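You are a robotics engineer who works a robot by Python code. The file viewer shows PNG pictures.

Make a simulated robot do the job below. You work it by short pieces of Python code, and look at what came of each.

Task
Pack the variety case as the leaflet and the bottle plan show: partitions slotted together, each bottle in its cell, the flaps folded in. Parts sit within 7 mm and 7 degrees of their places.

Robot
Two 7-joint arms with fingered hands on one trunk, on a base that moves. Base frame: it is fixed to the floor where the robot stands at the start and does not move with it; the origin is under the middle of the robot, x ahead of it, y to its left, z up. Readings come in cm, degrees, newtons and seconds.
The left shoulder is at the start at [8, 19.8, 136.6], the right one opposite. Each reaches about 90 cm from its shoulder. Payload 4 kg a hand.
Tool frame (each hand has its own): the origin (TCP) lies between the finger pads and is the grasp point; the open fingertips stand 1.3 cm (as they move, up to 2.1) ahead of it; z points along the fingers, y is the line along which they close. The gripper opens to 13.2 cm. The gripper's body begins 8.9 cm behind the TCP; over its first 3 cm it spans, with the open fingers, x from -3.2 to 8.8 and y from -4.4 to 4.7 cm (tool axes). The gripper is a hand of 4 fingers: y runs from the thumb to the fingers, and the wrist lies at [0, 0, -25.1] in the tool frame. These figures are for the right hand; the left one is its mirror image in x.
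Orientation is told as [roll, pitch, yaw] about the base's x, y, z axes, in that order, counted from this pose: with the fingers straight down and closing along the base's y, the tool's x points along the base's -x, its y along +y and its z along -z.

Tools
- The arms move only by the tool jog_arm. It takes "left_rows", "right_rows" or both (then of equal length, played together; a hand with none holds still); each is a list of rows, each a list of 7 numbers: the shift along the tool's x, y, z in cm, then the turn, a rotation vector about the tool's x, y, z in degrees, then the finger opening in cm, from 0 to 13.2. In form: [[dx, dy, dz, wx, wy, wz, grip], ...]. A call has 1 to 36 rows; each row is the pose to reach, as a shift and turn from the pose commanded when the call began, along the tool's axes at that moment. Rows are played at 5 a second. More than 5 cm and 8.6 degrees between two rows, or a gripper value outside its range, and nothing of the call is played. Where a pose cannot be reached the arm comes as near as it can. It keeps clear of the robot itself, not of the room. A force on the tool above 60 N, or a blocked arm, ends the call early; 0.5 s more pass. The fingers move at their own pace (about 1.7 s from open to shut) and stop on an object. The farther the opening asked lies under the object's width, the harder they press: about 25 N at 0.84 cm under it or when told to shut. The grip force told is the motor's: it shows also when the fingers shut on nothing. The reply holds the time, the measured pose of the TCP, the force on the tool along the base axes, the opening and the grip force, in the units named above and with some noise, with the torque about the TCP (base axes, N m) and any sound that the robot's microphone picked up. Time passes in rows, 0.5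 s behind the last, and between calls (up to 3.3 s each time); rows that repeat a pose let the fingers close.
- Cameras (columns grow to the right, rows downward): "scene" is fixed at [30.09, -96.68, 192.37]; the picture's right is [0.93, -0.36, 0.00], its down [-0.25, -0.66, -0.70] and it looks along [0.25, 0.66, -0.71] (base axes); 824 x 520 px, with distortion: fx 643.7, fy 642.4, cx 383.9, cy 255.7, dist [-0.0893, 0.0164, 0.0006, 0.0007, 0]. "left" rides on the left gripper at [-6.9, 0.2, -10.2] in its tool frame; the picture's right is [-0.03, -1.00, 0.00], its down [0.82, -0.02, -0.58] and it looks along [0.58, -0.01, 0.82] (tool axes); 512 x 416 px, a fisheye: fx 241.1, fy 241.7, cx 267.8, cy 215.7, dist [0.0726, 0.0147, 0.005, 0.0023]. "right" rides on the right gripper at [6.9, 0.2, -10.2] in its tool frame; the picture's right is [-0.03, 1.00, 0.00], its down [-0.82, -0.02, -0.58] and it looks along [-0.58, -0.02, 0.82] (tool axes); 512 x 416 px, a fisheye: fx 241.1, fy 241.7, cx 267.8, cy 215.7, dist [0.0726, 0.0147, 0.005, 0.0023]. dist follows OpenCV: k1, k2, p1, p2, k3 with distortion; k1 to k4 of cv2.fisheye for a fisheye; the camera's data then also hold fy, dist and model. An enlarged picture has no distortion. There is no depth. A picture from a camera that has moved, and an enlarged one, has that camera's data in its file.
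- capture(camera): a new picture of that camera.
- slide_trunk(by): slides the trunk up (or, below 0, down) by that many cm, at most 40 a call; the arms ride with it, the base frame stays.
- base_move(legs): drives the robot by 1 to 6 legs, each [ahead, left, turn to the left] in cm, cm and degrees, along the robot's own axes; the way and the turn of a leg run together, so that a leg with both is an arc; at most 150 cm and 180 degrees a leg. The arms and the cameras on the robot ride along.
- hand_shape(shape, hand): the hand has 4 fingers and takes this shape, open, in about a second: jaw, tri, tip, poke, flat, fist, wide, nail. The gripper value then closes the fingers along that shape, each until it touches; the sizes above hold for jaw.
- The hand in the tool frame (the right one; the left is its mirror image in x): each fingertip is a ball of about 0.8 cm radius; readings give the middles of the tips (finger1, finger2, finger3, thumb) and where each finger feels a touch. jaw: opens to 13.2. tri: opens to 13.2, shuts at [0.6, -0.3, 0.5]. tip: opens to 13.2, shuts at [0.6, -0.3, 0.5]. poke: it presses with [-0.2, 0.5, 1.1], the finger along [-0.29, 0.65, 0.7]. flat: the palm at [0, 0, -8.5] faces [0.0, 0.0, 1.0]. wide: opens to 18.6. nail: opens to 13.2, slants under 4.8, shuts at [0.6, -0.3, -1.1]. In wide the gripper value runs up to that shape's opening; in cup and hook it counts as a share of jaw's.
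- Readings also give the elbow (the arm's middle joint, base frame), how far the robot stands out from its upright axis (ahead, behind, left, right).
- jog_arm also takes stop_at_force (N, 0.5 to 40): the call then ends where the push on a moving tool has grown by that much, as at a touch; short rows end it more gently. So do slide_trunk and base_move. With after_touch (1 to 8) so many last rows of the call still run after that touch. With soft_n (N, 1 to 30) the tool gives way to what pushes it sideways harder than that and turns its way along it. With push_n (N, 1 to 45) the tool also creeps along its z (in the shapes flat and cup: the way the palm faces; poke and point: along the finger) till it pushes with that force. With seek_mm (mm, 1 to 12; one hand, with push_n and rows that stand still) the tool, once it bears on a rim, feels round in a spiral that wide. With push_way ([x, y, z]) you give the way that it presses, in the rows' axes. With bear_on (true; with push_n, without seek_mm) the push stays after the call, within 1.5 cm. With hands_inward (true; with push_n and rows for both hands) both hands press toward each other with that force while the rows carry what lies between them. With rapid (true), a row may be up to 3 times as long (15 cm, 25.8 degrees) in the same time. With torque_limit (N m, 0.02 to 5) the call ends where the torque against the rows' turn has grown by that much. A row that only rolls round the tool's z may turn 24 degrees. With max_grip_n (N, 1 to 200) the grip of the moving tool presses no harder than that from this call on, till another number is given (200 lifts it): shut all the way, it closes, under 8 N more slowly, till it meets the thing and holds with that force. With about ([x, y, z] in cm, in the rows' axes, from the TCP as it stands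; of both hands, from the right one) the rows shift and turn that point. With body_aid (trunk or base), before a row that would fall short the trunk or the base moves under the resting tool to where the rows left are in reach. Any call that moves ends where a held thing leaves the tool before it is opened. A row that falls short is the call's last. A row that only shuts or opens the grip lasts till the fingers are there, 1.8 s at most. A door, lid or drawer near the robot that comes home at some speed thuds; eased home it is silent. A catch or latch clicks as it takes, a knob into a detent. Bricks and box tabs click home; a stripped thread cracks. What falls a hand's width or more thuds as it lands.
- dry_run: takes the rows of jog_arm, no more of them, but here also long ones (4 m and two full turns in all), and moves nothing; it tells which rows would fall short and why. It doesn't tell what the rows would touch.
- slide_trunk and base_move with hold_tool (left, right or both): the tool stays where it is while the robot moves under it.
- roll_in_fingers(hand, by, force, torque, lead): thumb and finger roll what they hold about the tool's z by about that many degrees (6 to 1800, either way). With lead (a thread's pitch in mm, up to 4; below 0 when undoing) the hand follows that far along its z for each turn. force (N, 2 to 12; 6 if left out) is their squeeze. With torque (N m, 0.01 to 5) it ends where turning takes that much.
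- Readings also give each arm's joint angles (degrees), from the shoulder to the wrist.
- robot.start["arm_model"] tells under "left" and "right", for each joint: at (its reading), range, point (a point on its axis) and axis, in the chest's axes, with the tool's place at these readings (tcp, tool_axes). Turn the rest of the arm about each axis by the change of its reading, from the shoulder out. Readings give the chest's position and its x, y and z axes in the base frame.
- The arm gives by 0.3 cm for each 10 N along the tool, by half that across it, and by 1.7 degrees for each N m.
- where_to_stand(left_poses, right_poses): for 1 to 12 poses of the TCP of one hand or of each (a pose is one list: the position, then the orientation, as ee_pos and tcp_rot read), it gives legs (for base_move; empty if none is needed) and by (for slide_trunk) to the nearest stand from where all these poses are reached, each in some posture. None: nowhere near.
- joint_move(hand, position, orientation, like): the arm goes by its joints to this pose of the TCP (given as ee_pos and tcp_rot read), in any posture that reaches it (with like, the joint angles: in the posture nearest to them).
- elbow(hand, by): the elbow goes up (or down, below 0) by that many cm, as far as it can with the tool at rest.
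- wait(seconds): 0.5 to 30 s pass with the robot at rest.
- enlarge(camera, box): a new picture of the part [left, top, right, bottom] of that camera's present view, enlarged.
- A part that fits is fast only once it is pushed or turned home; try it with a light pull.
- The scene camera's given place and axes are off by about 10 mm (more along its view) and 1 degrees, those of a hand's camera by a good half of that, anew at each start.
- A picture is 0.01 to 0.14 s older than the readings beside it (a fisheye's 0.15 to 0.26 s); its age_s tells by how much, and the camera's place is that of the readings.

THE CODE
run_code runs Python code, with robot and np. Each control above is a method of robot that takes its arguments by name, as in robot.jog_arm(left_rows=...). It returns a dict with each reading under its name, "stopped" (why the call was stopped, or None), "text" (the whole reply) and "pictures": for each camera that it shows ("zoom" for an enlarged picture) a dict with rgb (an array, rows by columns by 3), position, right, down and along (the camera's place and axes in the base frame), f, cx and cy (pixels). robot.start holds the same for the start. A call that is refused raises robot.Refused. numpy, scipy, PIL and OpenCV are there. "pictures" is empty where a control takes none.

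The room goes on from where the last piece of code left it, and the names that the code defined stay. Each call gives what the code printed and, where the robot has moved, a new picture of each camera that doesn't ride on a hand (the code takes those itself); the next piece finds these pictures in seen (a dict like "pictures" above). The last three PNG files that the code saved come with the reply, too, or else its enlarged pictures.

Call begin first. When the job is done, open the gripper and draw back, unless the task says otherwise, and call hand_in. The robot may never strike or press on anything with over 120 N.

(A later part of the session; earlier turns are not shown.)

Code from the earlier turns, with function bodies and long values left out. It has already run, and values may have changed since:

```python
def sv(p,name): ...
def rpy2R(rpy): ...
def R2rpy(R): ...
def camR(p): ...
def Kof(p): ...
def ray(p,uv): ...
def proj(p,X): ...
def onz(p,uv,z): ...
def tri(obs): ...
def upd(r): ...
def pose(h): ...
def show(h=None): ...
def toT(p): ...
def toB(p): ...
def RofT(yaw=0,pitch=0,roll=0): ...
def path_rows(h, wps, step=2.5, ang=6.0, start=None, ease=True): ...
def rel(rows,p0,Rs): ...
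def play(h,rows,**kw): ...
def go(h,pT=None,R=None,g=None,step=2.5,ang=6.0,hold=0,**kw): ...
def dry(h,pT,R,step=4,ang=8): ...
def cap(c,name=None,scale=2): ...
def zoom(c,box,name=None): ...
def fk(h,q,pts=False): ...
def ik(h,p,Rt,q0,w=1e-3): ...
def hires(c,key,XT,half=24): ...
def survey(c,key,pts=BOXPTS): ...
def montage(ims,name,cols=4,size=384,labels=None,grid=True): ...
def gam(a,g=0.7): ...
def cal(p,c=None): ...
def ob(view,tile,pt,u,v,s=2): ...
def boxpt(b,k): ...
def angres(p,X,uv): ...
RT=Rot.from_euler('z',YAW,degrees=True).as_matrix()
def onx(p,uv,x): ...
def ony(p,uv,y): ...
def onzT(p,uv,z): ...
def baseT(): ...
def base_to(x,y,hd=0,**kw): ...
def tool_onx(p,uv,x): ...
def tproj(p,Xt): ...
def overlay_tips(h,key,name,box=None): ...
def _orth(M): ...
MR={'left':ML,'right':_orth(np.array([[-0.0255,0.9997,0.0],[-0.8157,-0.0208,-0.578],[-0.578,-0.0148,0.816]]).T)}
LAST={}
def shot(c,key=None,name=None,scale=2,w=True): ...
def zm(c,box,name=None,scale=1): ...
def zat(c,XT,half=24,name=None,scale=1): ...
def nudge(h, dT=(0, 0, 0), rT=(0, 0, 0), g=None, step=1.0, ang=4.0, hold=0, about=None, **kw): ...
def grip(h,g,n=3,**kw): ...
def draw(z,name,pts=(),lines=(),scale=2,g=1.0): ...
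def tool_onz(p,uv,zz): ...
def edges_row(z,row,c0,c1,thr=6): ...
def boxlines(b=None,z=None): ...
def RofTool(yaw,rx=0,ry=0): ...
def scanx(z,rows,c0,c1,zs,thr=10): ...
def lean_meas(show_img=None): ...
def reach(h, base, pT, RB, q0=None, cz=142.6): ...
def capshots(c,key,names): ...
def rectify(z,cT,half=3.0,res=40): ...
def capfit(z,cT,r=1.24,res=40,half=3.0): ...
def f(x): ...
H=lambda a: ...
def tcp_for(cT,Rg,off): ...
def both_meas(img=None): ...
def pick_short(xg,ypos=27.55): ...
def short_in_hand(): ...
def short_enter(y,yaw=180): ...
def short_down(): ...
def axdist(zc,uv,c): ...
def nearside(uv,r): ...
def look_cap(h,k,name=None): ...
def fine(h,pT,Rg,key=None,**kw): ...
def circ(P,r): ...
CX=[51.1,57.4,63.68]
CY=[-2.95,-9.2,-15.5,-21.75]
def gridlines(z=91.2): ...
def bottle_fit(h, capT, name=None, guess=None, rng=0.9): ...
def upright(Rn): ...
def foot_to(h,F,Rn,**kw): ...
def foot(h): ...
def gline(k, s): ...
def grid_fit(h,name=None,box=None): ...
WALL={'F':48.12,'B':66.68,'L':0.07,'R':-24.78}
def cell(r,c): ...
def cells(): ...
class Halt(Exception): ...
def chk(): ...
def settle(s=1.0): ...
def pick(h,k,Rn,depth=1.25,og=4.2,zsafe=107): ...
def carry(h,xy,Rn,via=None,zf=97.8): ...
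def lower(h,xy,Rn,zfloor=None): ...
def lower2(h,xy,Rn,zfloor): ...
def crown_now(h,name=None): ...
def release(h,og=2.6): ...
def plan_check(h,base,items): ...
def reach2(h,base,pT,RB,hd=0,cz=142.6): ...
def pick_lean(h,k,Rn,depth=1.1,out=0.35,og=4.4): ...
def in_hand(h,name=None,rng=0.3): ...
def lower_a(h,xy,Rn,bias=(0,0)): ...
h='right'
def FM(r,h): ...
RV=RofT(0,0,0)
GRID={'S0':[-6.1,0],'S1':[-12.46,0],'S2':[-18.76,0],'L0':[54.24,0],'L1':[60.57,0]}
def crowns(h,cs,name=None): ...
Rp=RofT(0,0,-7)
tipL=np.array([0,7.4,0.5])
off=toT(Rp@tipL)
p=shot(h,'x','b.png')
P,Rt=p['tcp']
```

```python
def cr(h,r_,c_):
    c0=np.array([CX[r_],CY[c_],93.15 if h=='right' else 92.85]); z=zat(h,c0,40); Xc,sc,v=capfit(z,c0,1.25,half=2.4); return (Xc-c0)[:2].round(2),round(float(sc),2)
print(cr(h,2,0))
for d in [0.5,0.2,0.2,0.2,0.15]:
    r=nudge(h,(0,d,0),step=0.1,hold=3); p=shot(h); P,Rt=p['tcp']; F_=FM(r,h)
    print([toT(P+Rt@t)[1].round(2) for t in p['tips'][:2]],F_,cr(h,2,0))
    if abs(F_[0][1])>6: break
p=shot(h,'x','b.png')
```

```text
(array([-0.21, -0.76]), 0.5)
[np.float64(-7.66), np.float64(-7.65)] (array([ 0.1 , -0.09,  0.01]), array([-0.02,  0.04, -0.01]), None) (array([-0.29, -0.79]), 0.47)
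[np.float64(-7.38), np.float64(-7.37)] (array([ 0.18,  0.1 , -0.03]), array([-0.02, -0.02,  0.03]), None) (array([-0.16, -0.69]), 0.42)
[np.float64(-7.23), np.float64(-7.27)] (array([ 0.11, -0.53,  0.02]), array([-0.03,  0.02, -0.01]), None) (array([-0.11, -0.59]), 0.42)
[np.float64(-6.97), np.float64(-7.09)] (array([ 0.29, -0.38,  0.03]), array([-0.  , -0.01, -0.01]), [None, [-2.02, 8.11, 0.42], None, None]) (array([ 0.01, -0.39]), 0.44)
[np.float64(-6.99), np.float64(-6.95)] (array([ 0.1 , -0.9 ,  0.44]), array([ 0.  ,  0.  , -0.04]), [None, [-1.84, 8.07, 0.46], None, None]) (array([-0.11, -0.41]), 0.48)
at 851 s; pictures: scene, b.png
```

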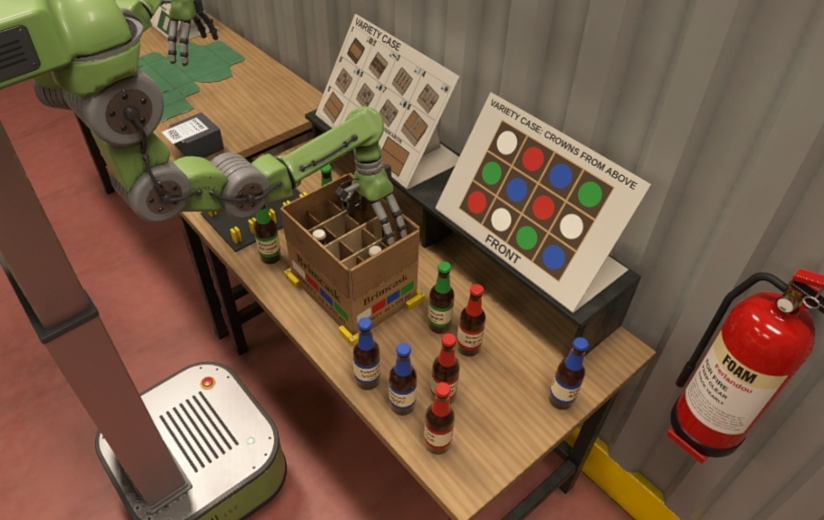

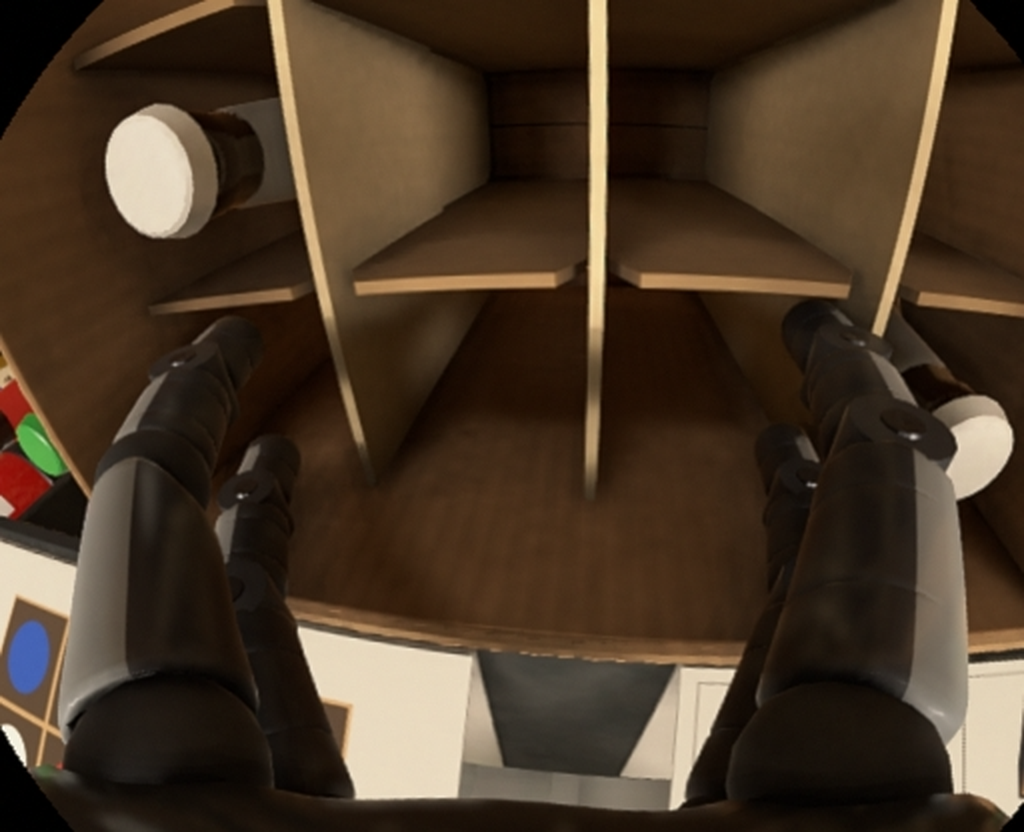

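```python
for d in [0.12,0.12,0.1]:
    r=nudge(h,(0,d,0),step=0.1,hold=3); p=shot(h); P,Rt=p['tcp']; F_=FM(r,h)
    print([float(toT(P+Rt@t)[1].round(2)) for t in p['tips'][:2]],F_,cr(h,2,0))
    if abs(F_[0][1])>4: break
r=nudge(h,(0,-1.2,0),step=0.1,hold=3); p=shot(h); print('backed',FM(r,h),cr(h,2,0))
nudge(h,(0,0,6),step=0.5,stop_at_force=3); chk()
go(h,[58,-12.4,107],RV,g=13.2,step=1.5,ang=4); settle(1.0)
shot(h); z=grid_fit(h,'a.png'); cells(); crowns(h,[(2,0),(0,1),(1,3)])
```

```text
[-6.92, -6.88] (array([ 0.33, -1.06,  0.07]), array([-0.02,  0.01,  0.01]), [None, [-1.65, 8.16, 0.44], None, None]) (array([-0.04, -0.29]), 0.46)
[-6.73, -6.75] (array([-0.25, -0.61,  0.08]), array([-0.03,  0.  ,  0.02]), [[1.81, 8.15, 0.28], [-1.86, 8.12, 0.27], None, None]) (array([-0.11, -0.31]), 0.49)
[-6.65, -6.62] (array([-0.07, -1.26,  0.12]), array([-0.04, -0.01,  0.01]), [[1.76, 8.06, 0.41], None, None, None]) (array([-0.06, -0.09]), 0.48)
backed (array([-0.07,  0.09,  0.27]), array([-0.01, -0.04, -0.04]), None) (array([-0.09, -0.19]), 0.48)
{'S0': '+0.20 +1.0deg s1.00', 'S1': '-0.05 +0.6deg s1.00', 'S2': '-0.07 -0.3deg s1.00', 'L0': '-0.22 -1.1deg s0.87', 'L1': '-0.05 -1.4deg s0.80'}
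63.54 -2.78 (6.28 x 5.70) | 63.62 -9.06 (6.12 x 6.26) | 63.70 -15.55 (5.96 x 6.11) | 63.78 -21.84 (5.81 x 5.88)
57.06 -2.83 (6.10 x 5.80) | 57.19 -9.14 (6.14 x 6.23) | 57.33 -15.56 (6.17 x 6.01) | 57.47 -21.82 (6.21 x 5.92)
50.91 -2.88 (5.59 x 5.90) | 50.97 -9.23 (5.71 x 6.19) | 51.03 -15.58 (5.82 x 5.90) | 51.09 -21.80 (5.94 x 5.95)
(2, 0) [63.62 -2.91 93.15] off [-0.06  0.04] s 0.78
(0, 1) [50.99 -9.54 93.15] off [-0.11 -0.34] s 0.85
(1, 3) [ 57.41 -21.61  93.15] off [0.01 0.14] s 0.80
at 867 s; pictures: scene, a.png
```

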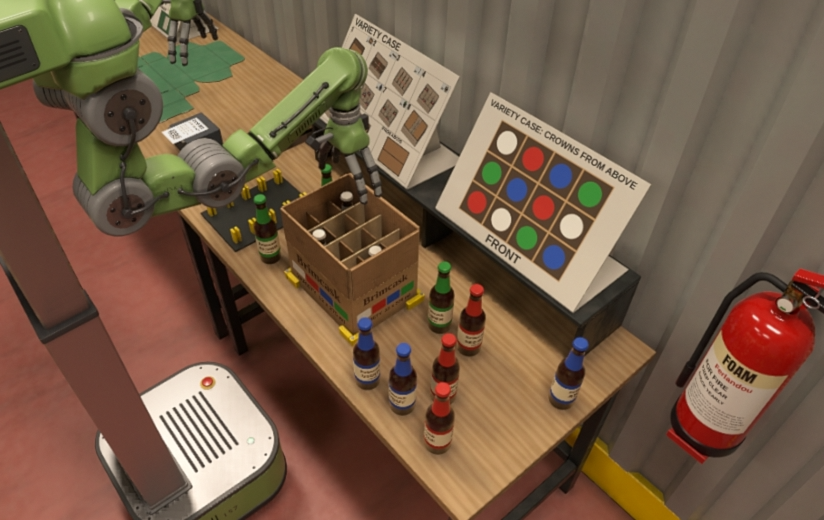

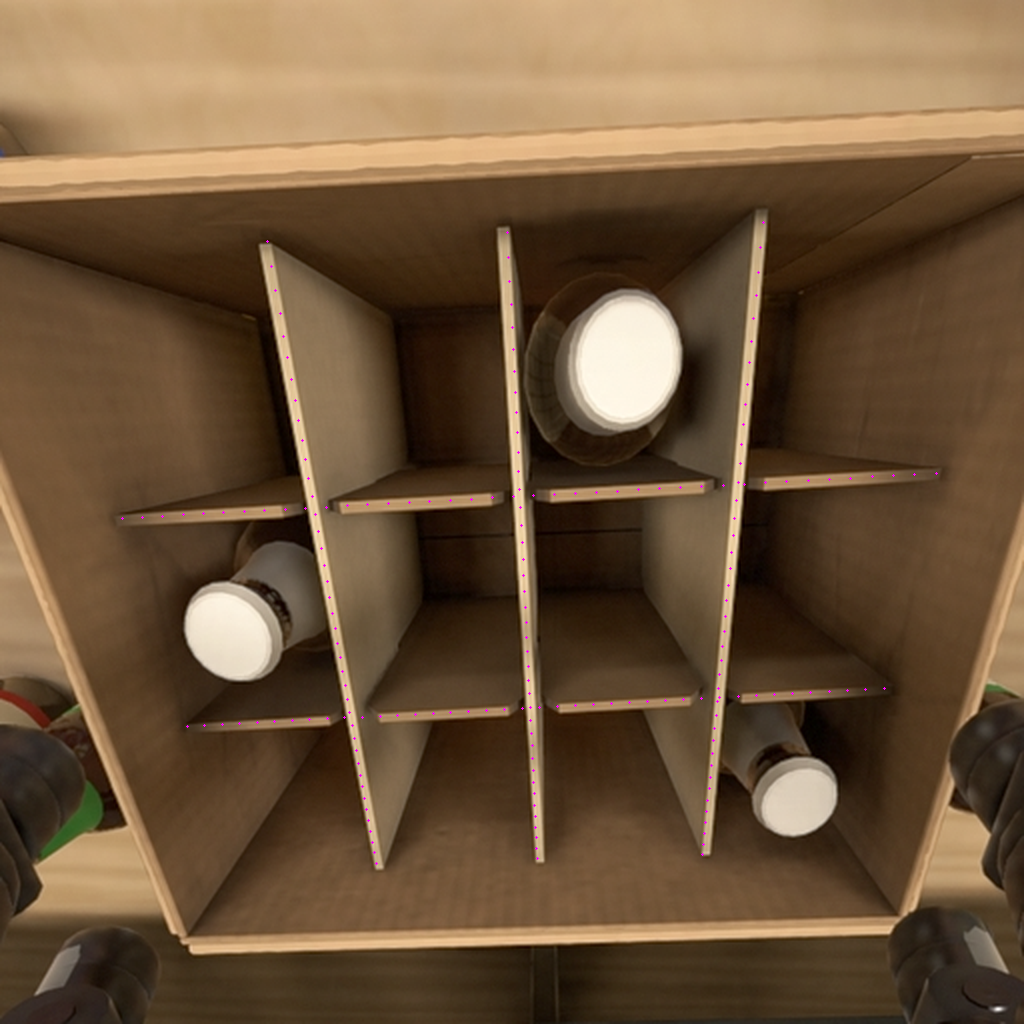

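```python
R90=RofT(90,0,0)
go(h,[53.9,-2.88,100],R90,g=1.8,step=1.2,ang=5); chk(); settle(0.8)
fine(h,[53.9,-2.88,97.2],R90,step=0.5,stop_at_force=3); chk()
fine(h,[53.9,-2.88,93.2],R90,step=0.3,stop_at_force=2); chk()
fine(h,[53.9,-2.88,91.3],R90,step=0.2,stop_at_force=2); chk(); show(h)
r=grip(h,0.0,n=6,max_grip_n=6); print(FM(r,h), r['right_fingertips'], r['right_width'])
p=shot(h,'x','b.png'); print(toT(p['tcp'][0]),R2rpy(RT.T@p['tcp'][1]))
```

```text
right T [53.93 -2.91 91.25] rpyT [-0.  -0.2 90.1] F [-0.6 -0.2  0.4] M [ 0.   -0.02  0.01] w 1.69 gf 0.0 q [-14.5, -23.7, 68.6, 48.0, 142.9, 113.4, -22.7] stop None
(array([0.25, 0.01, 0.17]), array([ 0.  , -0.02,  0.03]), [[1.82, 0.23, 0.52], [-1.79, 0.21, 0.52], [-1.7, -0.1, 0.47], [1.87, -0.12, 0.57]]) [[1.79, 0.77, 0.49], [-1.74, 0.76, 0.57], [-1.81, -0.64, 0.47], [1.9, -0.53, 0.6]] 0.01
[53.91 -2.82 91.25] [-0.01 -0.11 90.11]
at 883 s; pictures: scene, b.png
```

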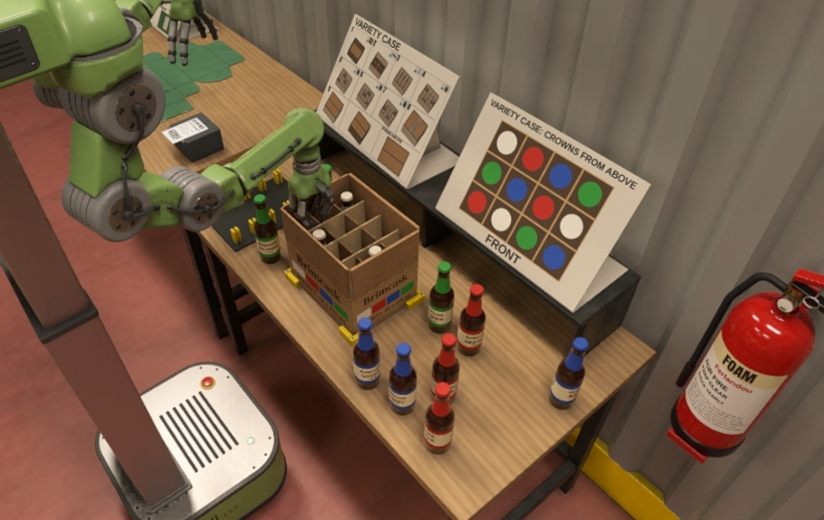

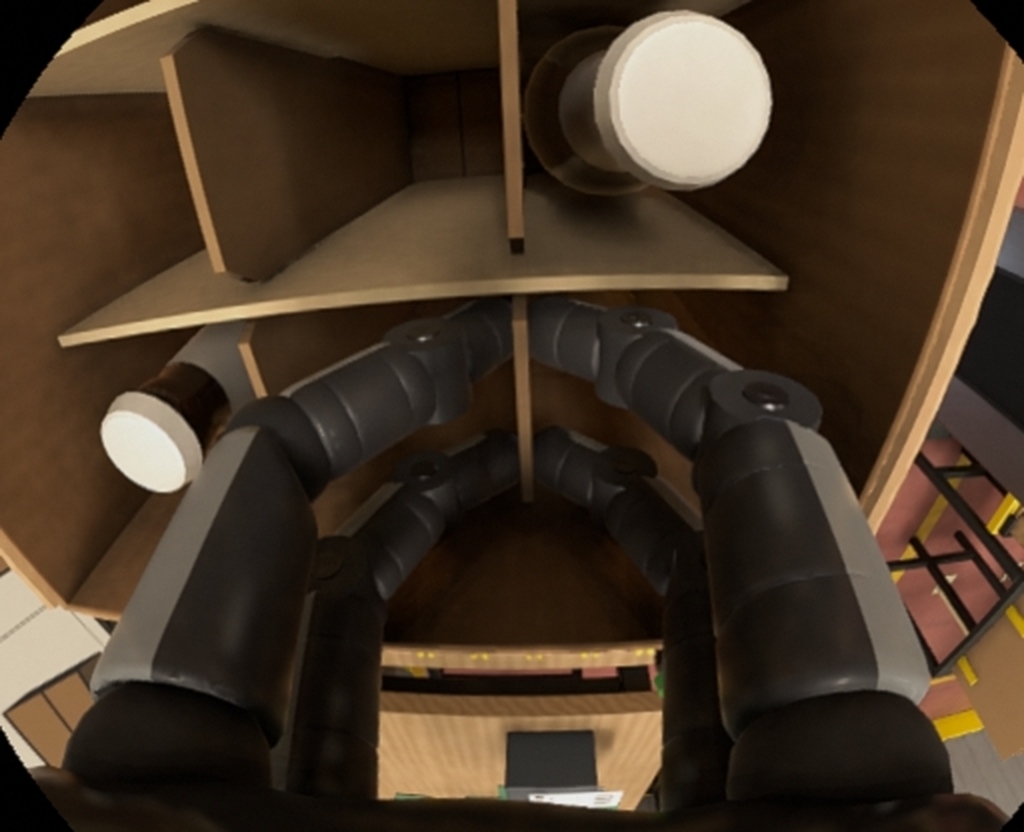

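```python
r=nudge(h,(0.45,0,0),step=0.08,hold=3); print(FM(r,h))
r=grip(h,1.2,n=3); print(FM(r,h))
nudge(h,(0,0,5.5),step=0.4,stop_at_force=3); chk()
nudge(h,(0,0,5),step=1)
def survey(h,cs,name='a.png',yaw=None):
    Rs_=RofT(0 if h=='right' else 180,0,0) if yaw is None else RofT(yaw,0,0)
    go(h,[58,-12.4,107],Rs_,g=13.2,step=1.5,ang=5); settle(1.0)
    shot(h); z=grid_fit(h,name); cells(); return crowns(h,cs)
PLACED=[(2,0),(0,1),(1,3)]
survey(h,PLACED);
```

```text
(array([-0.15,  0.25, -0.12]), array([-0.03, -0.01,  0.01]), [[1.84, 0.16, 0.49], [-1.78, 0.18, 0.51], [-1.74, -0.07, 0.54], [1.82, -0.03, 0.59]])
(array([-0.08, -0.01,  0.08]), array([-0.02, -0.02,  0.04]), None)
{'S0': '+0.08 +1.1deg s1.00', 'S1': '-0.10 +0.8deg s1.00', 'S2': '-0.15 +0.0deg s1.00', 'L0': '-0.10 +0.5deg s0.86', 'L1': '-0.02 -0.8deg s0.80'}
63.60 -2.83 (6.15 x 5.80) | 63.65 -9.13 (6.06 x 6.19) | 63.70 -15.58 (5.97 x 6.12) | 63.74 -21.86 (5.88 x 5.84)
57.31 -2.89 (5.84 x 5.92) | 57.33 -9.23 (5.98 x 6.15) | 57.35 -15.62 (6.13 x 6.03) | 57.37 -21.86 (6.27 x 5.84)
51.10 -2.95 (5.97 x 6.05) | 51.08 -9.34 (5.92 x 6.12) | 51.05 -15.67 (5.86 x 5.94) | 51.03 -21.86 (5.81 x 5.84)
(2, 0) [63.57 -3.01 93.15] off [-0.11 -0.06] s 0.78
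(0, 1) [50.96 -9.61 93.15] off [-0.14 -0.41] s 0.86
(1, 3) [ 57.36 -21.69  93.15] off [-0.04  0.06] s 0.81
at 897 s; pictures: scene, a.png
```

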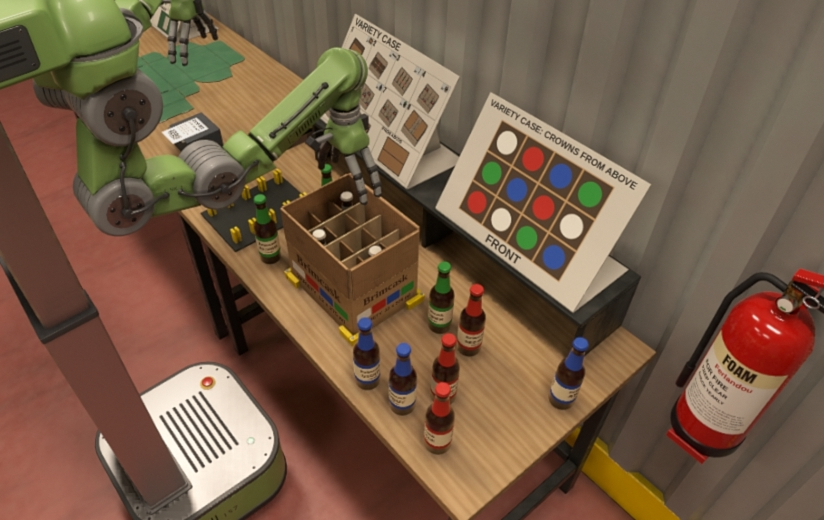

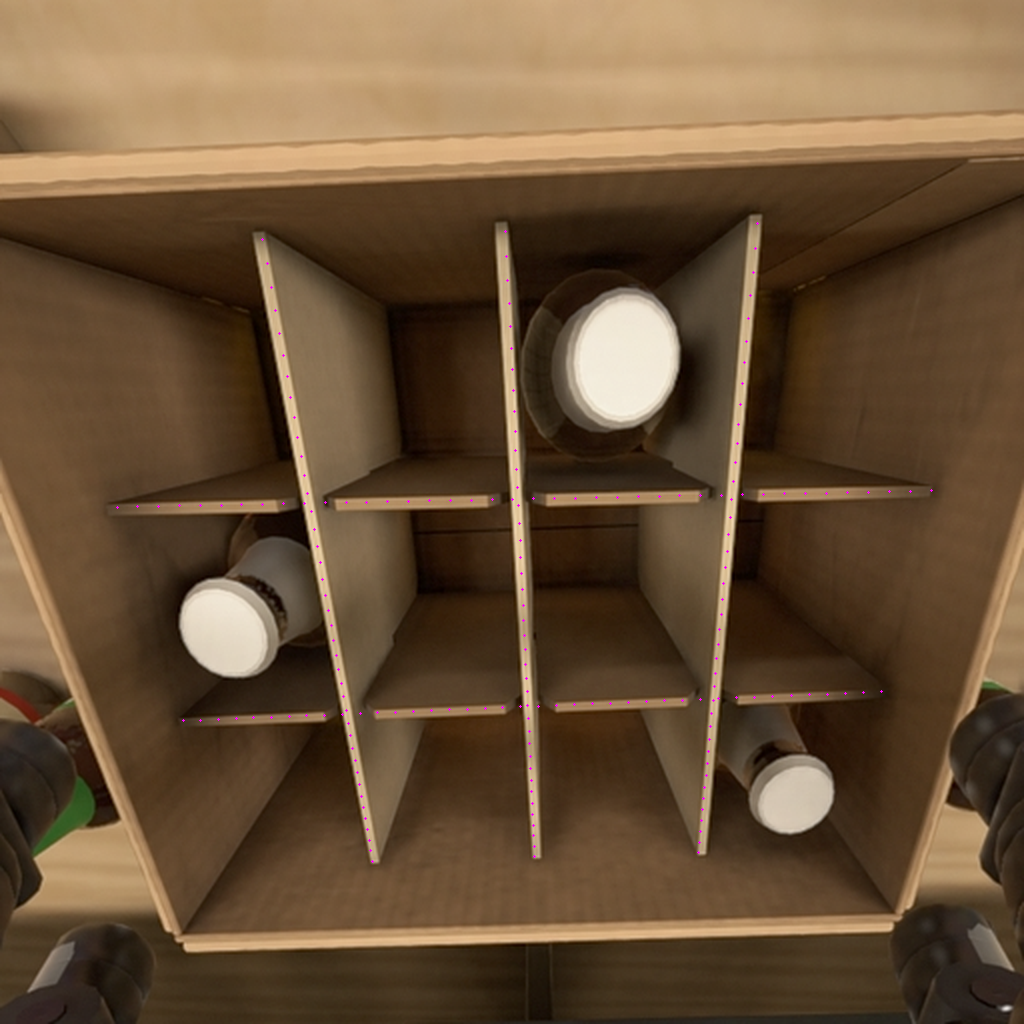

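```python
go(h,[62,-14,112],RV,g=4.2,step=2.0); chk()
base_to(10,-7); chk(); settle(1.5); show(h)
go(h,[66.64,-43.6,108],RV,step=2.0); chk()
pick(h,'R3',RV)
in_hand(h,'a.png',rng=0.5); print(foot(h))
```

```text
base (array([10.01, -7.63]), np.float64(-0.003413745525776335))
right T [ 62.95 -28.42 111.94] rpyT [-0.3  0.1 -0.2] F [-0.8 -0.9  0.4] M [ 0.02 -0.01  0.01] w 4.27 gf 0.0 q [1.7, -4.0, 83.5, 36.6, 112.1, 156.7, 20.7] stop None
R3 cap [ 66.68 -43.61  92.63] score 0.73 tcp [ 66.53 -43.59 100.84] [-0.12 -0.1   0.36]
crown in tool [ 0.02 -0.02 -0.85]
17.3 [[1.83, 0.62, 0.43], [-1.8, 0.38, 0.2], [-1.82, -0.7, 0.41], [1.86, -0.49, 0.41]]
weight [0.28, -0.25, -4.72]
in hand: crown [ 0.04 -0.03 -0.85] s 0.56 foot [-0.14  0.06 19.05] s 0.82 lean [0.16 0.06]
(array([ 66.85, -43.59,  74.3 ]), array([ 66.68, -43.65,  94.2 ]))
at 919 s; pictures: scene, a.png
```

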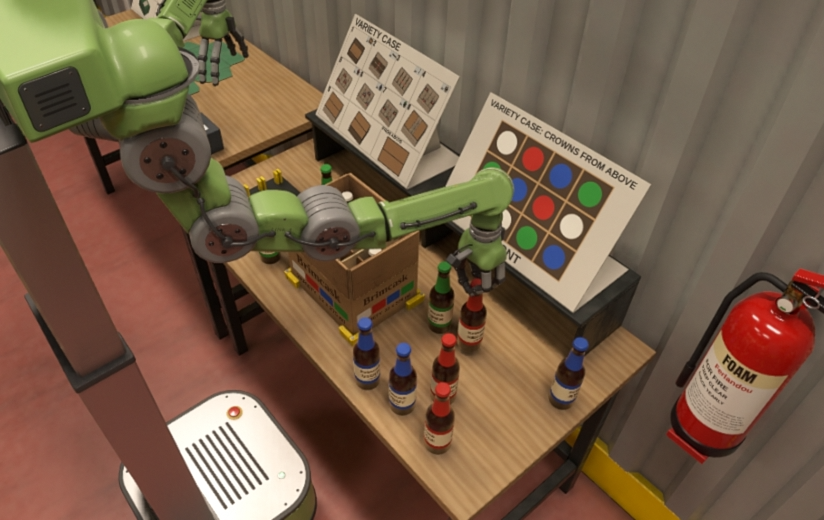

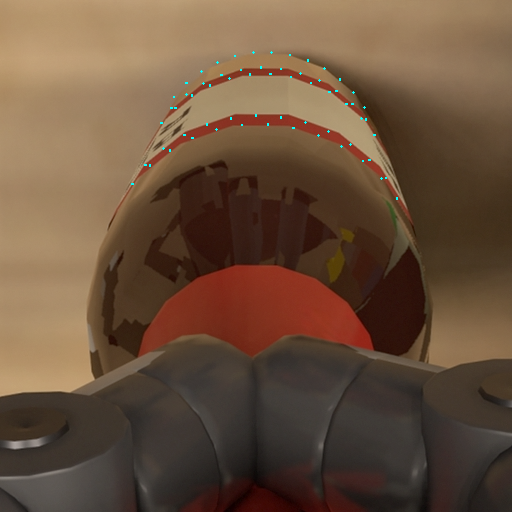

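```python
xy,sz=cell(2,1); print(xy,sz)
carry(h,xy,RV); show(h)
in_hand(h,None,rng=0.25); print(foot(h))
lower_a(h,xy,RV,bias=(-0.3,0))
in_hand(h,'a.png',rng=0.15); print(foot(h))
foot_to(h,np.r_[xy,91.9],RV,step=0.1,stop_at_force=3); chk()
nudge(h,(0,0,-3),step=0.15,stop_at_force=3); chk()
lower2(h,xy,RV,73.25); show(h)
```

```text
[63.65 -9.13] [6.06 6.19]
right T [ 63.47  -9.12 116.73] rpyT [ 0.2  0.1 -0. ] F [ 0.2  0.2 -3.7] M [-0.02  0.01 -0.01] w 0.0 gf 25.1 q [-21.1, 11.5, 84.3, 19.8, 114.4, 155.0, 45.3] stop None
in hand: crown [ 0.1  -0.04 -0.85] s 0.55 foot [-0.13 -0.01 19.05] s 0.75 lean [0.18 0.13]
(array([63.63, -9.08, 97.68]), array([ 63.45,  -9.21, 117.58]))
at mouth (array([63.75, -9.13, 92.02]), array([ 63.73,  -9.14, 111.92]))
in hand: crown [ 0.11 -0.03 -0.85] s 0.54 foot [-0.16  0.05 19.05] s 0.76 lean [0.05 0.05]
(array([63.77, -9.07, 92.02]), array([ 63.72,  -9.13, 111.92]))
right T [63.92 -9.15 93.5 ] rpyT [-0.4  0.8  0.1] F [ 0.5  0.8 -5.1] M [ 0.    0.03 -0.03] w 0.0 gf 24.8 q [-21.3, 9.6, 46.9, 37.1, 141.3, 116.0, 72.4] stop None
STOPPED: stopped in row 16 (right hand): the force on the tool changed by as much as was asked; the commanded pose now lies on the row's line, as far along as the tool got
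down: force [-0.32  0.02 -1.32] moment [-0.02  0.02  0.01] foot/crown (array([63.67, -9.11, 73.23]), array([63.68, -9.03, 93.13]))
right T [63.81 -9.07 92.23] rpyT [-0.4  0.8  0.2] F [ 0.1  0.6 -1.5] M [-0.   -0.01  0.02] w 0.0 gf 25.2 q [-21.3, 10.2, 45.9, 35.3, 143.0, 112.6, 74.2] stop None
at 963 s; pictures: scene, a.png
```

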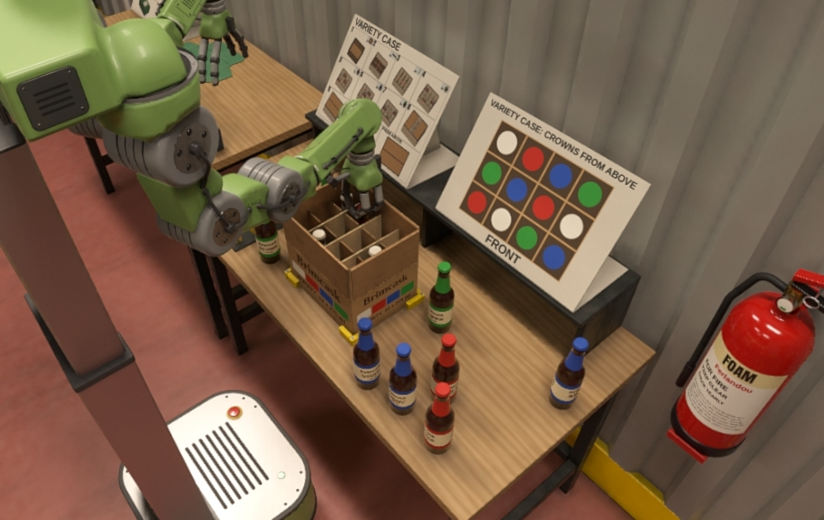

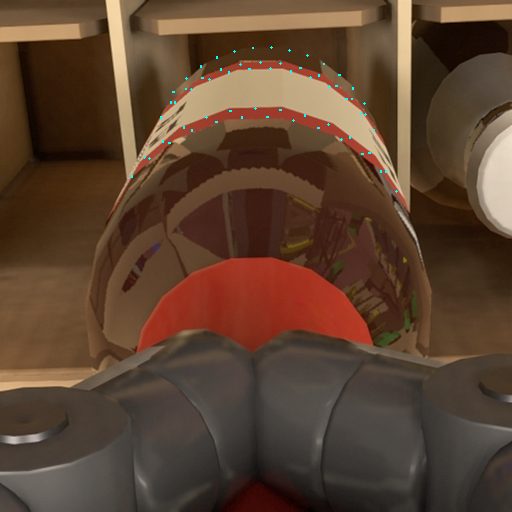

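```python
def tl(r,h): 
    t=np.array(r[h+'_fingertips']); return 'y',t[:,1].round(2).tolist(),'x',t[:,0].round(2).tolist(),'touch',[None if a is None else np.round(a,1).tolist() for a in (r.get(h+'_touch') or [])],'F',FM(r,h)[0].round(1).tolist(),'gf',r[h+'_gripper_force']
for g_,mg in [(0,8),(0,2),(0.5,2),(1.0,2),(1.6,2),(2.4,2)]:
    r=grip(h,g_,n=3,max_grip_n=mg); print(g_,mg,*tl(r,h),'crown',crown_now(h)[2].round(2))
p=shot(h,'x','b.png')
```

```text
0 8 y [0.74, 0.44, -0.71, -0.4] x [1.86, -1.86, -1.88, 1.8] touch [] F [-0.2, 0.2, -1.0] gf 8.6 crown [-0.06 -0.01  0.  ]
0 2 y [0.75, 0.46, -0.79, -0.45] x [1.77, -1.78, -1.67, 1.81] touch [None, [-1.4, 0.2, 0.4], None, [1.5, -0.2, 0.5]] F [-0.3, 0.2, 0.4] gf 1.5 crown [-0.11 -0.01  0.  ]
0.5 2 y [1.01, 1.11, -1.09, -1.13] x [1.78, -1.87, -1.81, 1.9] touch [] F [-0.2, -0.1, -0.3] gf 0.1 crown [-0.36  0.04  0.  ]
1.0 2 y [1.27, 1.26, -1.27, -1.38] x [1.82, -1.77, -1.79, 1.78] touch [] F [0.1, -0.1, -0.2] gf 0.0 crown [-0.29  0.04  0.  ]
1.6 2 y [1.62, 1.6, -1.66, -1.6] x [1.86, -1.85, -1.82, 1.85] touch [] F [-0.3, -0.1, -0.2] gf 0.0 crown [-0.26 -0.01  0.  ]
2.4 2 y [1.96, 2.06, -1.96, -2.01] x [1.82, -1.72, -1.78, 1.86] touch [] F [0.0, -0.1, 0.1] gf 0.1 crown [-0.26  0.01  0.  ]
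at 975 s; pictures: scene, b.png
```

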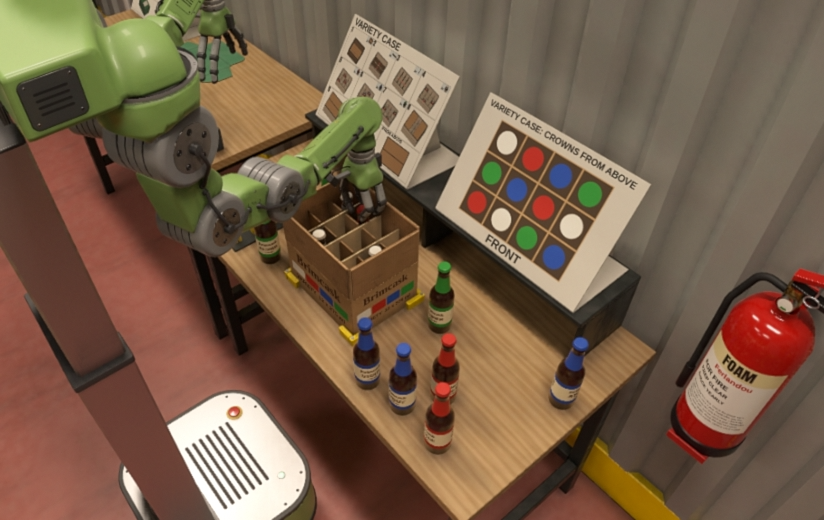

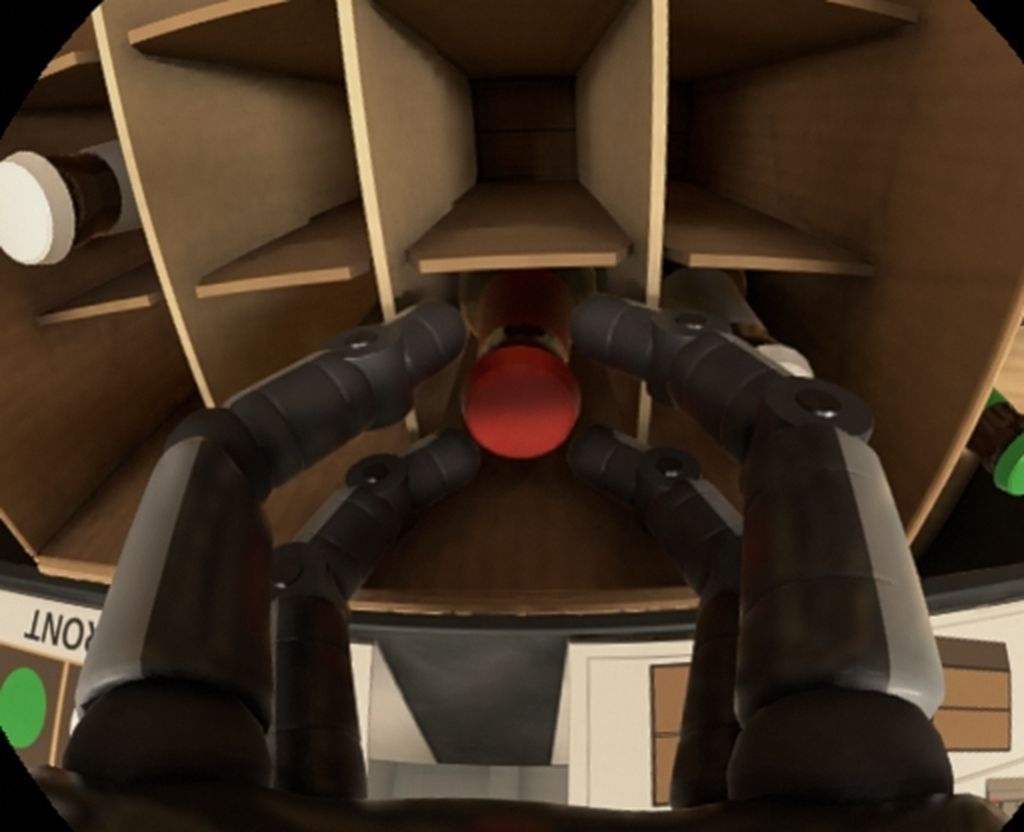

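```python
def leave(h,d=None):
    if d is None:
        Xc,sc,dd=crown_now(h); P,_=LAST[h]['tcp']; d=np.clip((Xc-toT(P))[:2],-0.4,0.4) if sc>0.4 else np.zeros(2)
    if np.linalg.norm(d)>0.12: nudge(h,(d[0],d[1],0),step=0.12,stop_at_force=2.5); chk()
    nudge(h,(0,0,3),step=0.25,stop_at_force=2.5); chk()
    nudge(h,(0,0,9),step=1.0); 
leave(h); PLACED.append((2,1))
survey(h,PLACED,None)
go(h,[62,-22,110],RV,g=4.2,step=2.0); chk()
base_to(-1,-14); chk(); settle(1.5); show(h)
go(h,[53.46,-49.36,108],RV,step=2.0); chk()
pick(h,'R2',RV)
in_hand(h,'a.png',rng=0.5); print(foot(h))
```

```text
{'S0': '+0.13 +1.1deg s1.00', 'S1': '-0.10 +0.6deg s1.00', 'S2': '-0.12 +0.2deg s1.00', 'L0': '-0.07 +0.2deg s0.86', 'L1': '-0.02 -0.7deg s0.81'}
63.61 -2.81 (6.13 x 5.75) | 63.65 -9.11 (6.05 x 6.26) | 63.69 -15.57 (5.98 x 6.06) | 63.73 -21.84 (5.90 x 5.88)
57.31 -2.87 (5.87 x 5.87) | 57.34 -9.21 (5.98 x 6.20) | 57.36 -15.61 (6.08 x 6.01) | 57.39 -21.85 (6.19 x 5.87)
51.10 -2.93 (5.95 x 6.00) | 51.08 -9.30 (5.93 x 6.15) | 51.07 -15.66 (5.90 x 5.95) | 51.06 -21.86 (5.88 x 5.85)
(2, 0) [63.59 -2.99 93.15] off [-0.09 -0.04] s 0.78
(0, 1) [50.96 -9.56 93.15] off [-0.14 -0.36] s 0.84
(1, 3) [ 57.39 -21.64  93.15] off [-0.01  0.11] s 0.81
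(2, 1) [63.64 -9.16 93.15] off [-0.04  0.04] s 0.77
base (array([ -1.4, -14.4]), np.float64(-0.003413745525776335))
right T [ 51.26 -28.83 109.85] rpyT [-0.3 -0.6 -0.2] F [-0.  -0.1  0.6] M [-0.02 -0.03 -0.01] w 4.14 gf 0.0 q [-6.6, -8.6, 87.6, 33.8, 120.3, 147.0, 37.4] stop None
R2 cap [ 53.35 -49.35  92.63] score 0.68 tcp [ 53.33 -49.48 100.85] [ 0.07 -0.03 -0.12]
crown in tool [ 0.01  0.03 -0.63]
18.0 [[1.86, 0.72, 0.47], [-1.8, 0.65, 0.41], [-1.79, -0.47, 0.41], [1.84, -0.35, 0.47]]
weight [0.24, 0.25, -4.67]
in hand: crown [ 0.12  0.04 -0.63] s 0.52 foot [-0.08 -0.01 19.27] s 0.77 lean [0.13 0.01]
(array([ 53.37, -49.36,  74.29]), array([ 53.25, -49.37,  94.19]))
at 1008 s; pictures: scene, a.png
```

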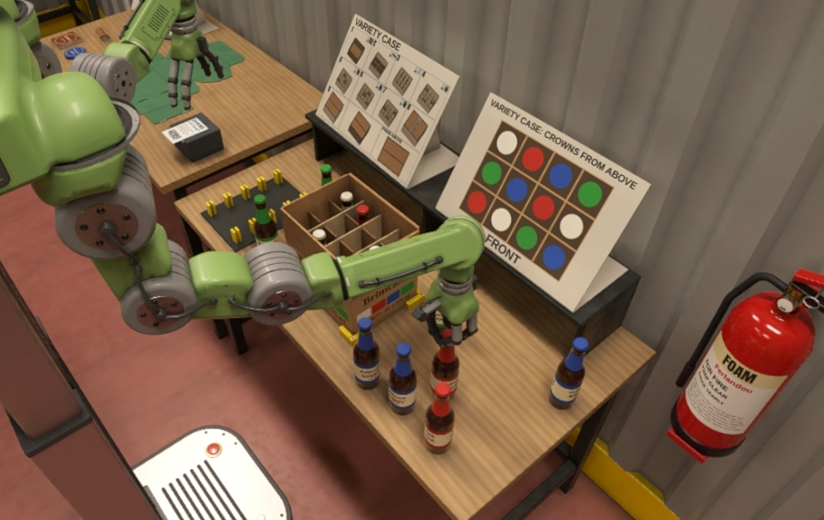

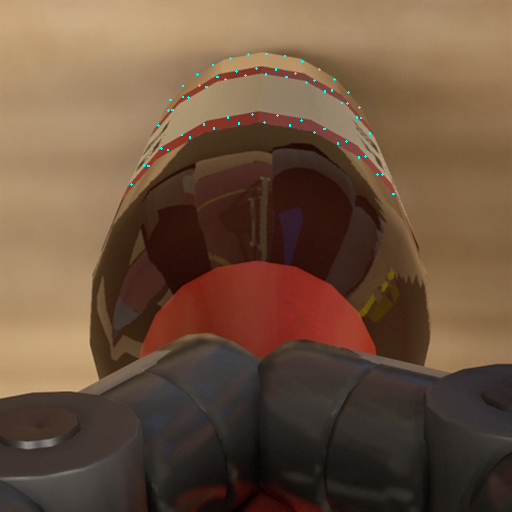

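```python
def place(h,rc,Rn,bias=(0,0),name='a.png',via=None):
    xy,sz=cell(*rc); print('cell',rc,xy,sz); zo=0.3 if h=='right' else 0
    carry(h,xy,Rn,via=via); show(h)
    in_hand(h,None,rng=0.25)
    lower_a(h,xy,Rn,bias=bias)
    in_hand(h,name,rng=0.15); print(foot(h))
    foot_to(h,np.r_[xy,91.6+zo],Rn,step=0.1,stop_at_force=3); chk()
    nudge(h,(0,0,-3),step=0.15,stop_at_force=3); chk()
    lower2(h,xy,Rn,72.95+zo); show(h)
    F_,C_=foot(h)
    if abs(F_[2]-(72.95+zo))>0.45: raise Halt('not at floor height')
def release(h,og=2.4):
    for g_,mg in [(0,8),(0,2),(0.5,2),(1.0,2),(og,2)]:
        r=grip(h,g_,n=3,max_grip_n=mg)
    print('open',*tl(r,h),'crown',crown_now(h)[2].round(2))
    if r.get(h+'_touch'): raise Halt('finger still touches')
place(h,(1,2),RV)
release(h); p=shot(h,'x','b.png')
```

```text
cell (1, 2) [ 57.36 -15.61] [6.08 6.01]
right T [ 57.33 -15.5  117.05] rpyT [-0.5 -0.1 -0. ] F [-0.9  0.  -5.2] M [0.01 0.01 0.01] w 0.0 gf 25.4 q [-20.1, 26.4, 67.8, 19.9, 116.9, 151.0, 47.4] stop None
in hand: crown [ 0.16  0.03 -0.63] s 0.55 foot [-0.07  0.01 19.27] s 0.72 lean [ 0.26 -0.15]
at mouth (array([ 57.53, -15.54,  92.11]), array([ 57.38, -15.58, 112.01]))
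in hand: crown [ 0.17  0.04 -0.63] s 0.55 foot [-0.1  -0.02 19.27] s 0.74 lean [ 0.19 -0.  ]
(array([ 57.56, -15.57,  92.11]), array([ 57.37, -15.57, 112.01]))
right T [ 57.46 -15.73  93.65] rpyT [0.  0.9 0.3] F [-0.6  0.8 -4.2] M [-0.04  0.01  0.02] w 0.0 gf 24.9 q [-19.5, 25.5, 30.4, 35.8, 143.3, 112.9, 72.3] stop None
STOPPED: stopped in row 15 (right hand): the force on the tool changed by as much as was asked; the commanded pose now lies on the row's line, as far along as the tool got
down: force [-0.02  0.33 -1.23] moment [0. 0. 0.] foot/crown (array([ 57.32, -15.74,  73.2 ]), array([ 57.33, -15.69,  93.1 ]))
right T [ 57.51 -15.77  92.52] rpyT [0.  0.8 0.3] F [-0.4  1.4 -0.4] M [ 0.01 -0.    0.  ] w 0.0 gf 24.9 q [-19.5, 26.8, 27.9, 35.3, 144.7, 110.2, 73.6] stop None
open y [2.02, 1.97, -2.06, -2.0] x [1.83, -1.78, -1.73, 1.91] touch [] F [-0.0, 0.2, 0.0] gf 0.0 crown [-0.36  0.16  0.  ]
at 1060 s; pictures: scene, a.png, b.png
```

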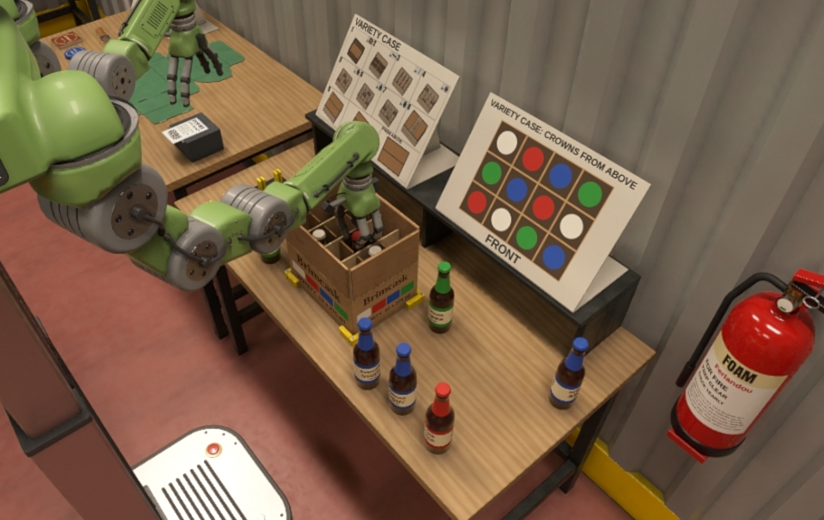

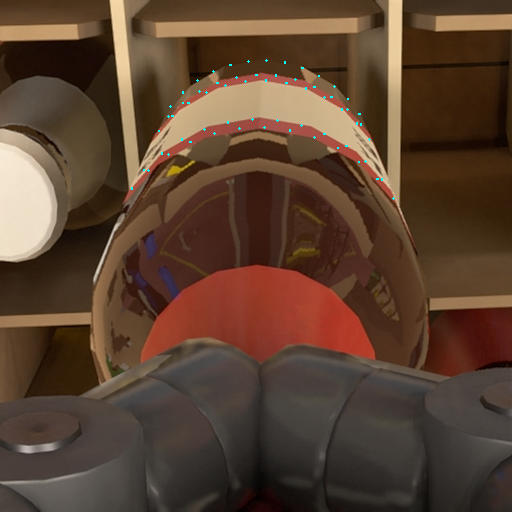

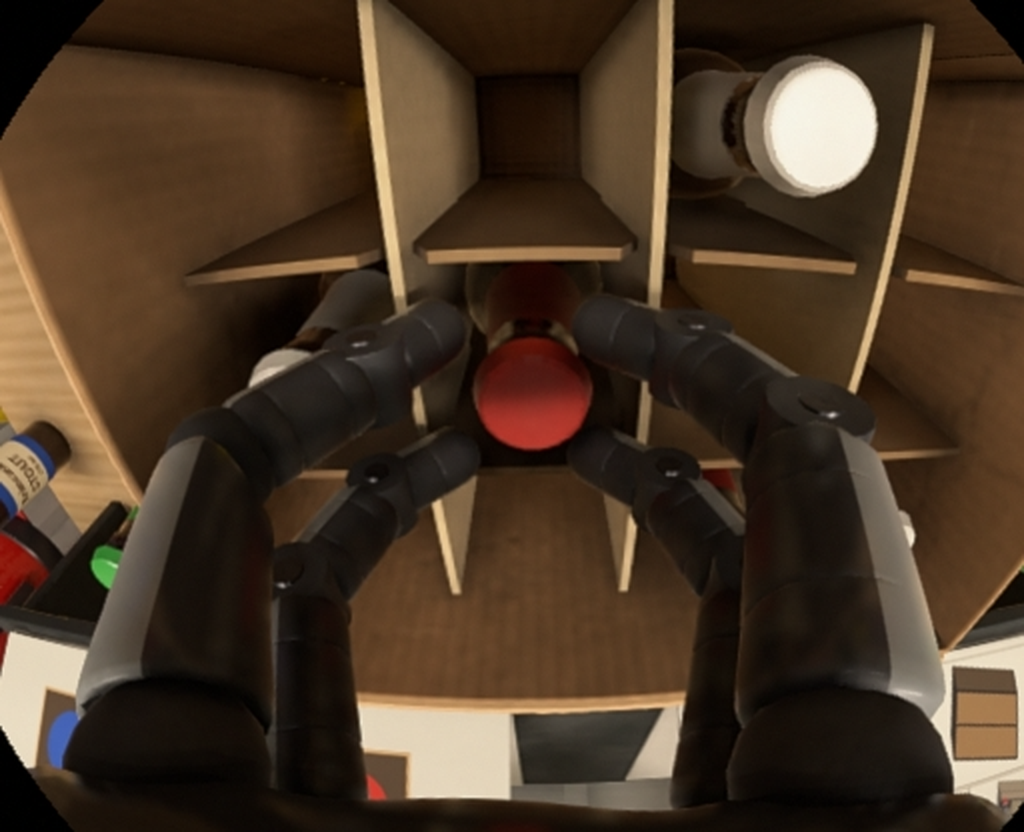

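```python
pp=dict(LAST[h]); P,Rt=pp['tcp']
def tool_onx(p,uv,x):
    P,Rt=p['tcp']; c=cal(p); o_=np.array(c['position']); d=ray(c,uv) if 'ray' in globals() else None
    ot=(o_-P)@Rt; dt=np.array(d).reshape(3)@Rt; s=(x-ot[0])/dt[0]; return (ot+s*dt).round(2)
try:
    for nm,uv,x in [('cl f1 dist',(632,322),2.65),('cl f1 mid',(760,400),2.8),('cl th dist',(428,337),2.65),('cl f2 dist',(612,463),-0.95),('cl f3 dist',(428,470),-0.95),('cl f3 mid',(335,572),-0.8),
                ('op f1 dist',(690,322),2.65),('op f1 mid',(818,405),2.8),('op f2 dist',(668,463),-0.95),('op f3 dist',(372,468),-0.95),('op f3 mid',(285,572),-0.8)]:
        print(nm,tool_onx(pp,H(uv),x))
except Exception as e: print('err',e)
leave(h); PLACED.append((1,2))
survey(h,PLACED,'a.png');
```

```text
cl f1 dist [ 2.65  2.26 -1.11]
cl f1 mid [ 2.8   3.56 -4.31]
cl th dist [ 2.65 -1.64 -1.6 ]
cl f2 dist [-0.95  2.11 -0.98]
cl f3 dist [-0.95 -2.27 -1.11]
cl f3 mid [-0.8  -3.54 -4.34]
op f1 dist [ 2.65  3.44 -1.09]
op f1 mid [ 2.8   4.45 -4.46]
op f2 dist [-0.95  3.46 -1.04]
op f3 dist [-0.95 -3.7  -1.01]
op f3 mid [-0.8 -4.6 -4.4]
{'S0': '+0.10 +1.1deg s1.00', 'S1': '-0.10 +0.6deg s1.00', 'S2': '-0.12 +0.0deg s1.00', 'L0': '-0.02 +0.4deg s0.85', 'L1': '+0.08 -0.8deg s0.82'}
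63.65 -2.82 (6.05 x 5.78) | 63.70 -9.12 (5.96 x 6.23) | 63.75 -15.58 (5.87 x 6.07) | 63.79 -21.85 (5.78 x 5.87)
57.39 -2.88 (5.88 x 5.90) | 57.41 -9.22 (6.01 x 6.18) | 57.44 -15.61 (6.15 x 6.01) | 57.46 -21.85 (6.28 x 5.87)
51.13 -2.94 (6.02 x 6.02) | 51.11 -9.32 (5.98 x 6.13) | 51.09 -15.65 (5.95 x 5.94) | 51.07 -21.85 (5.91 x 5.87)
(2, 0) [63.69 -3.01 93.15] off [ 0.01 -0.06] s 0.77
(0, 1) [51.06 -9.59 93.15] off [-0.04 -0.39] s 0.85
(1, 3) [ 57.49 -21.66  93.15] off [0.09 0.09] s 0.82
(2, 1) [63.74 -9.19 93.15] off [0.06 0.01] s 0.76
(1, 2) [ 57.41 -15.51  93.15] off [ 0.01 -0.01] s 0.74
at 1070 s; pictures: scene, a.png
```

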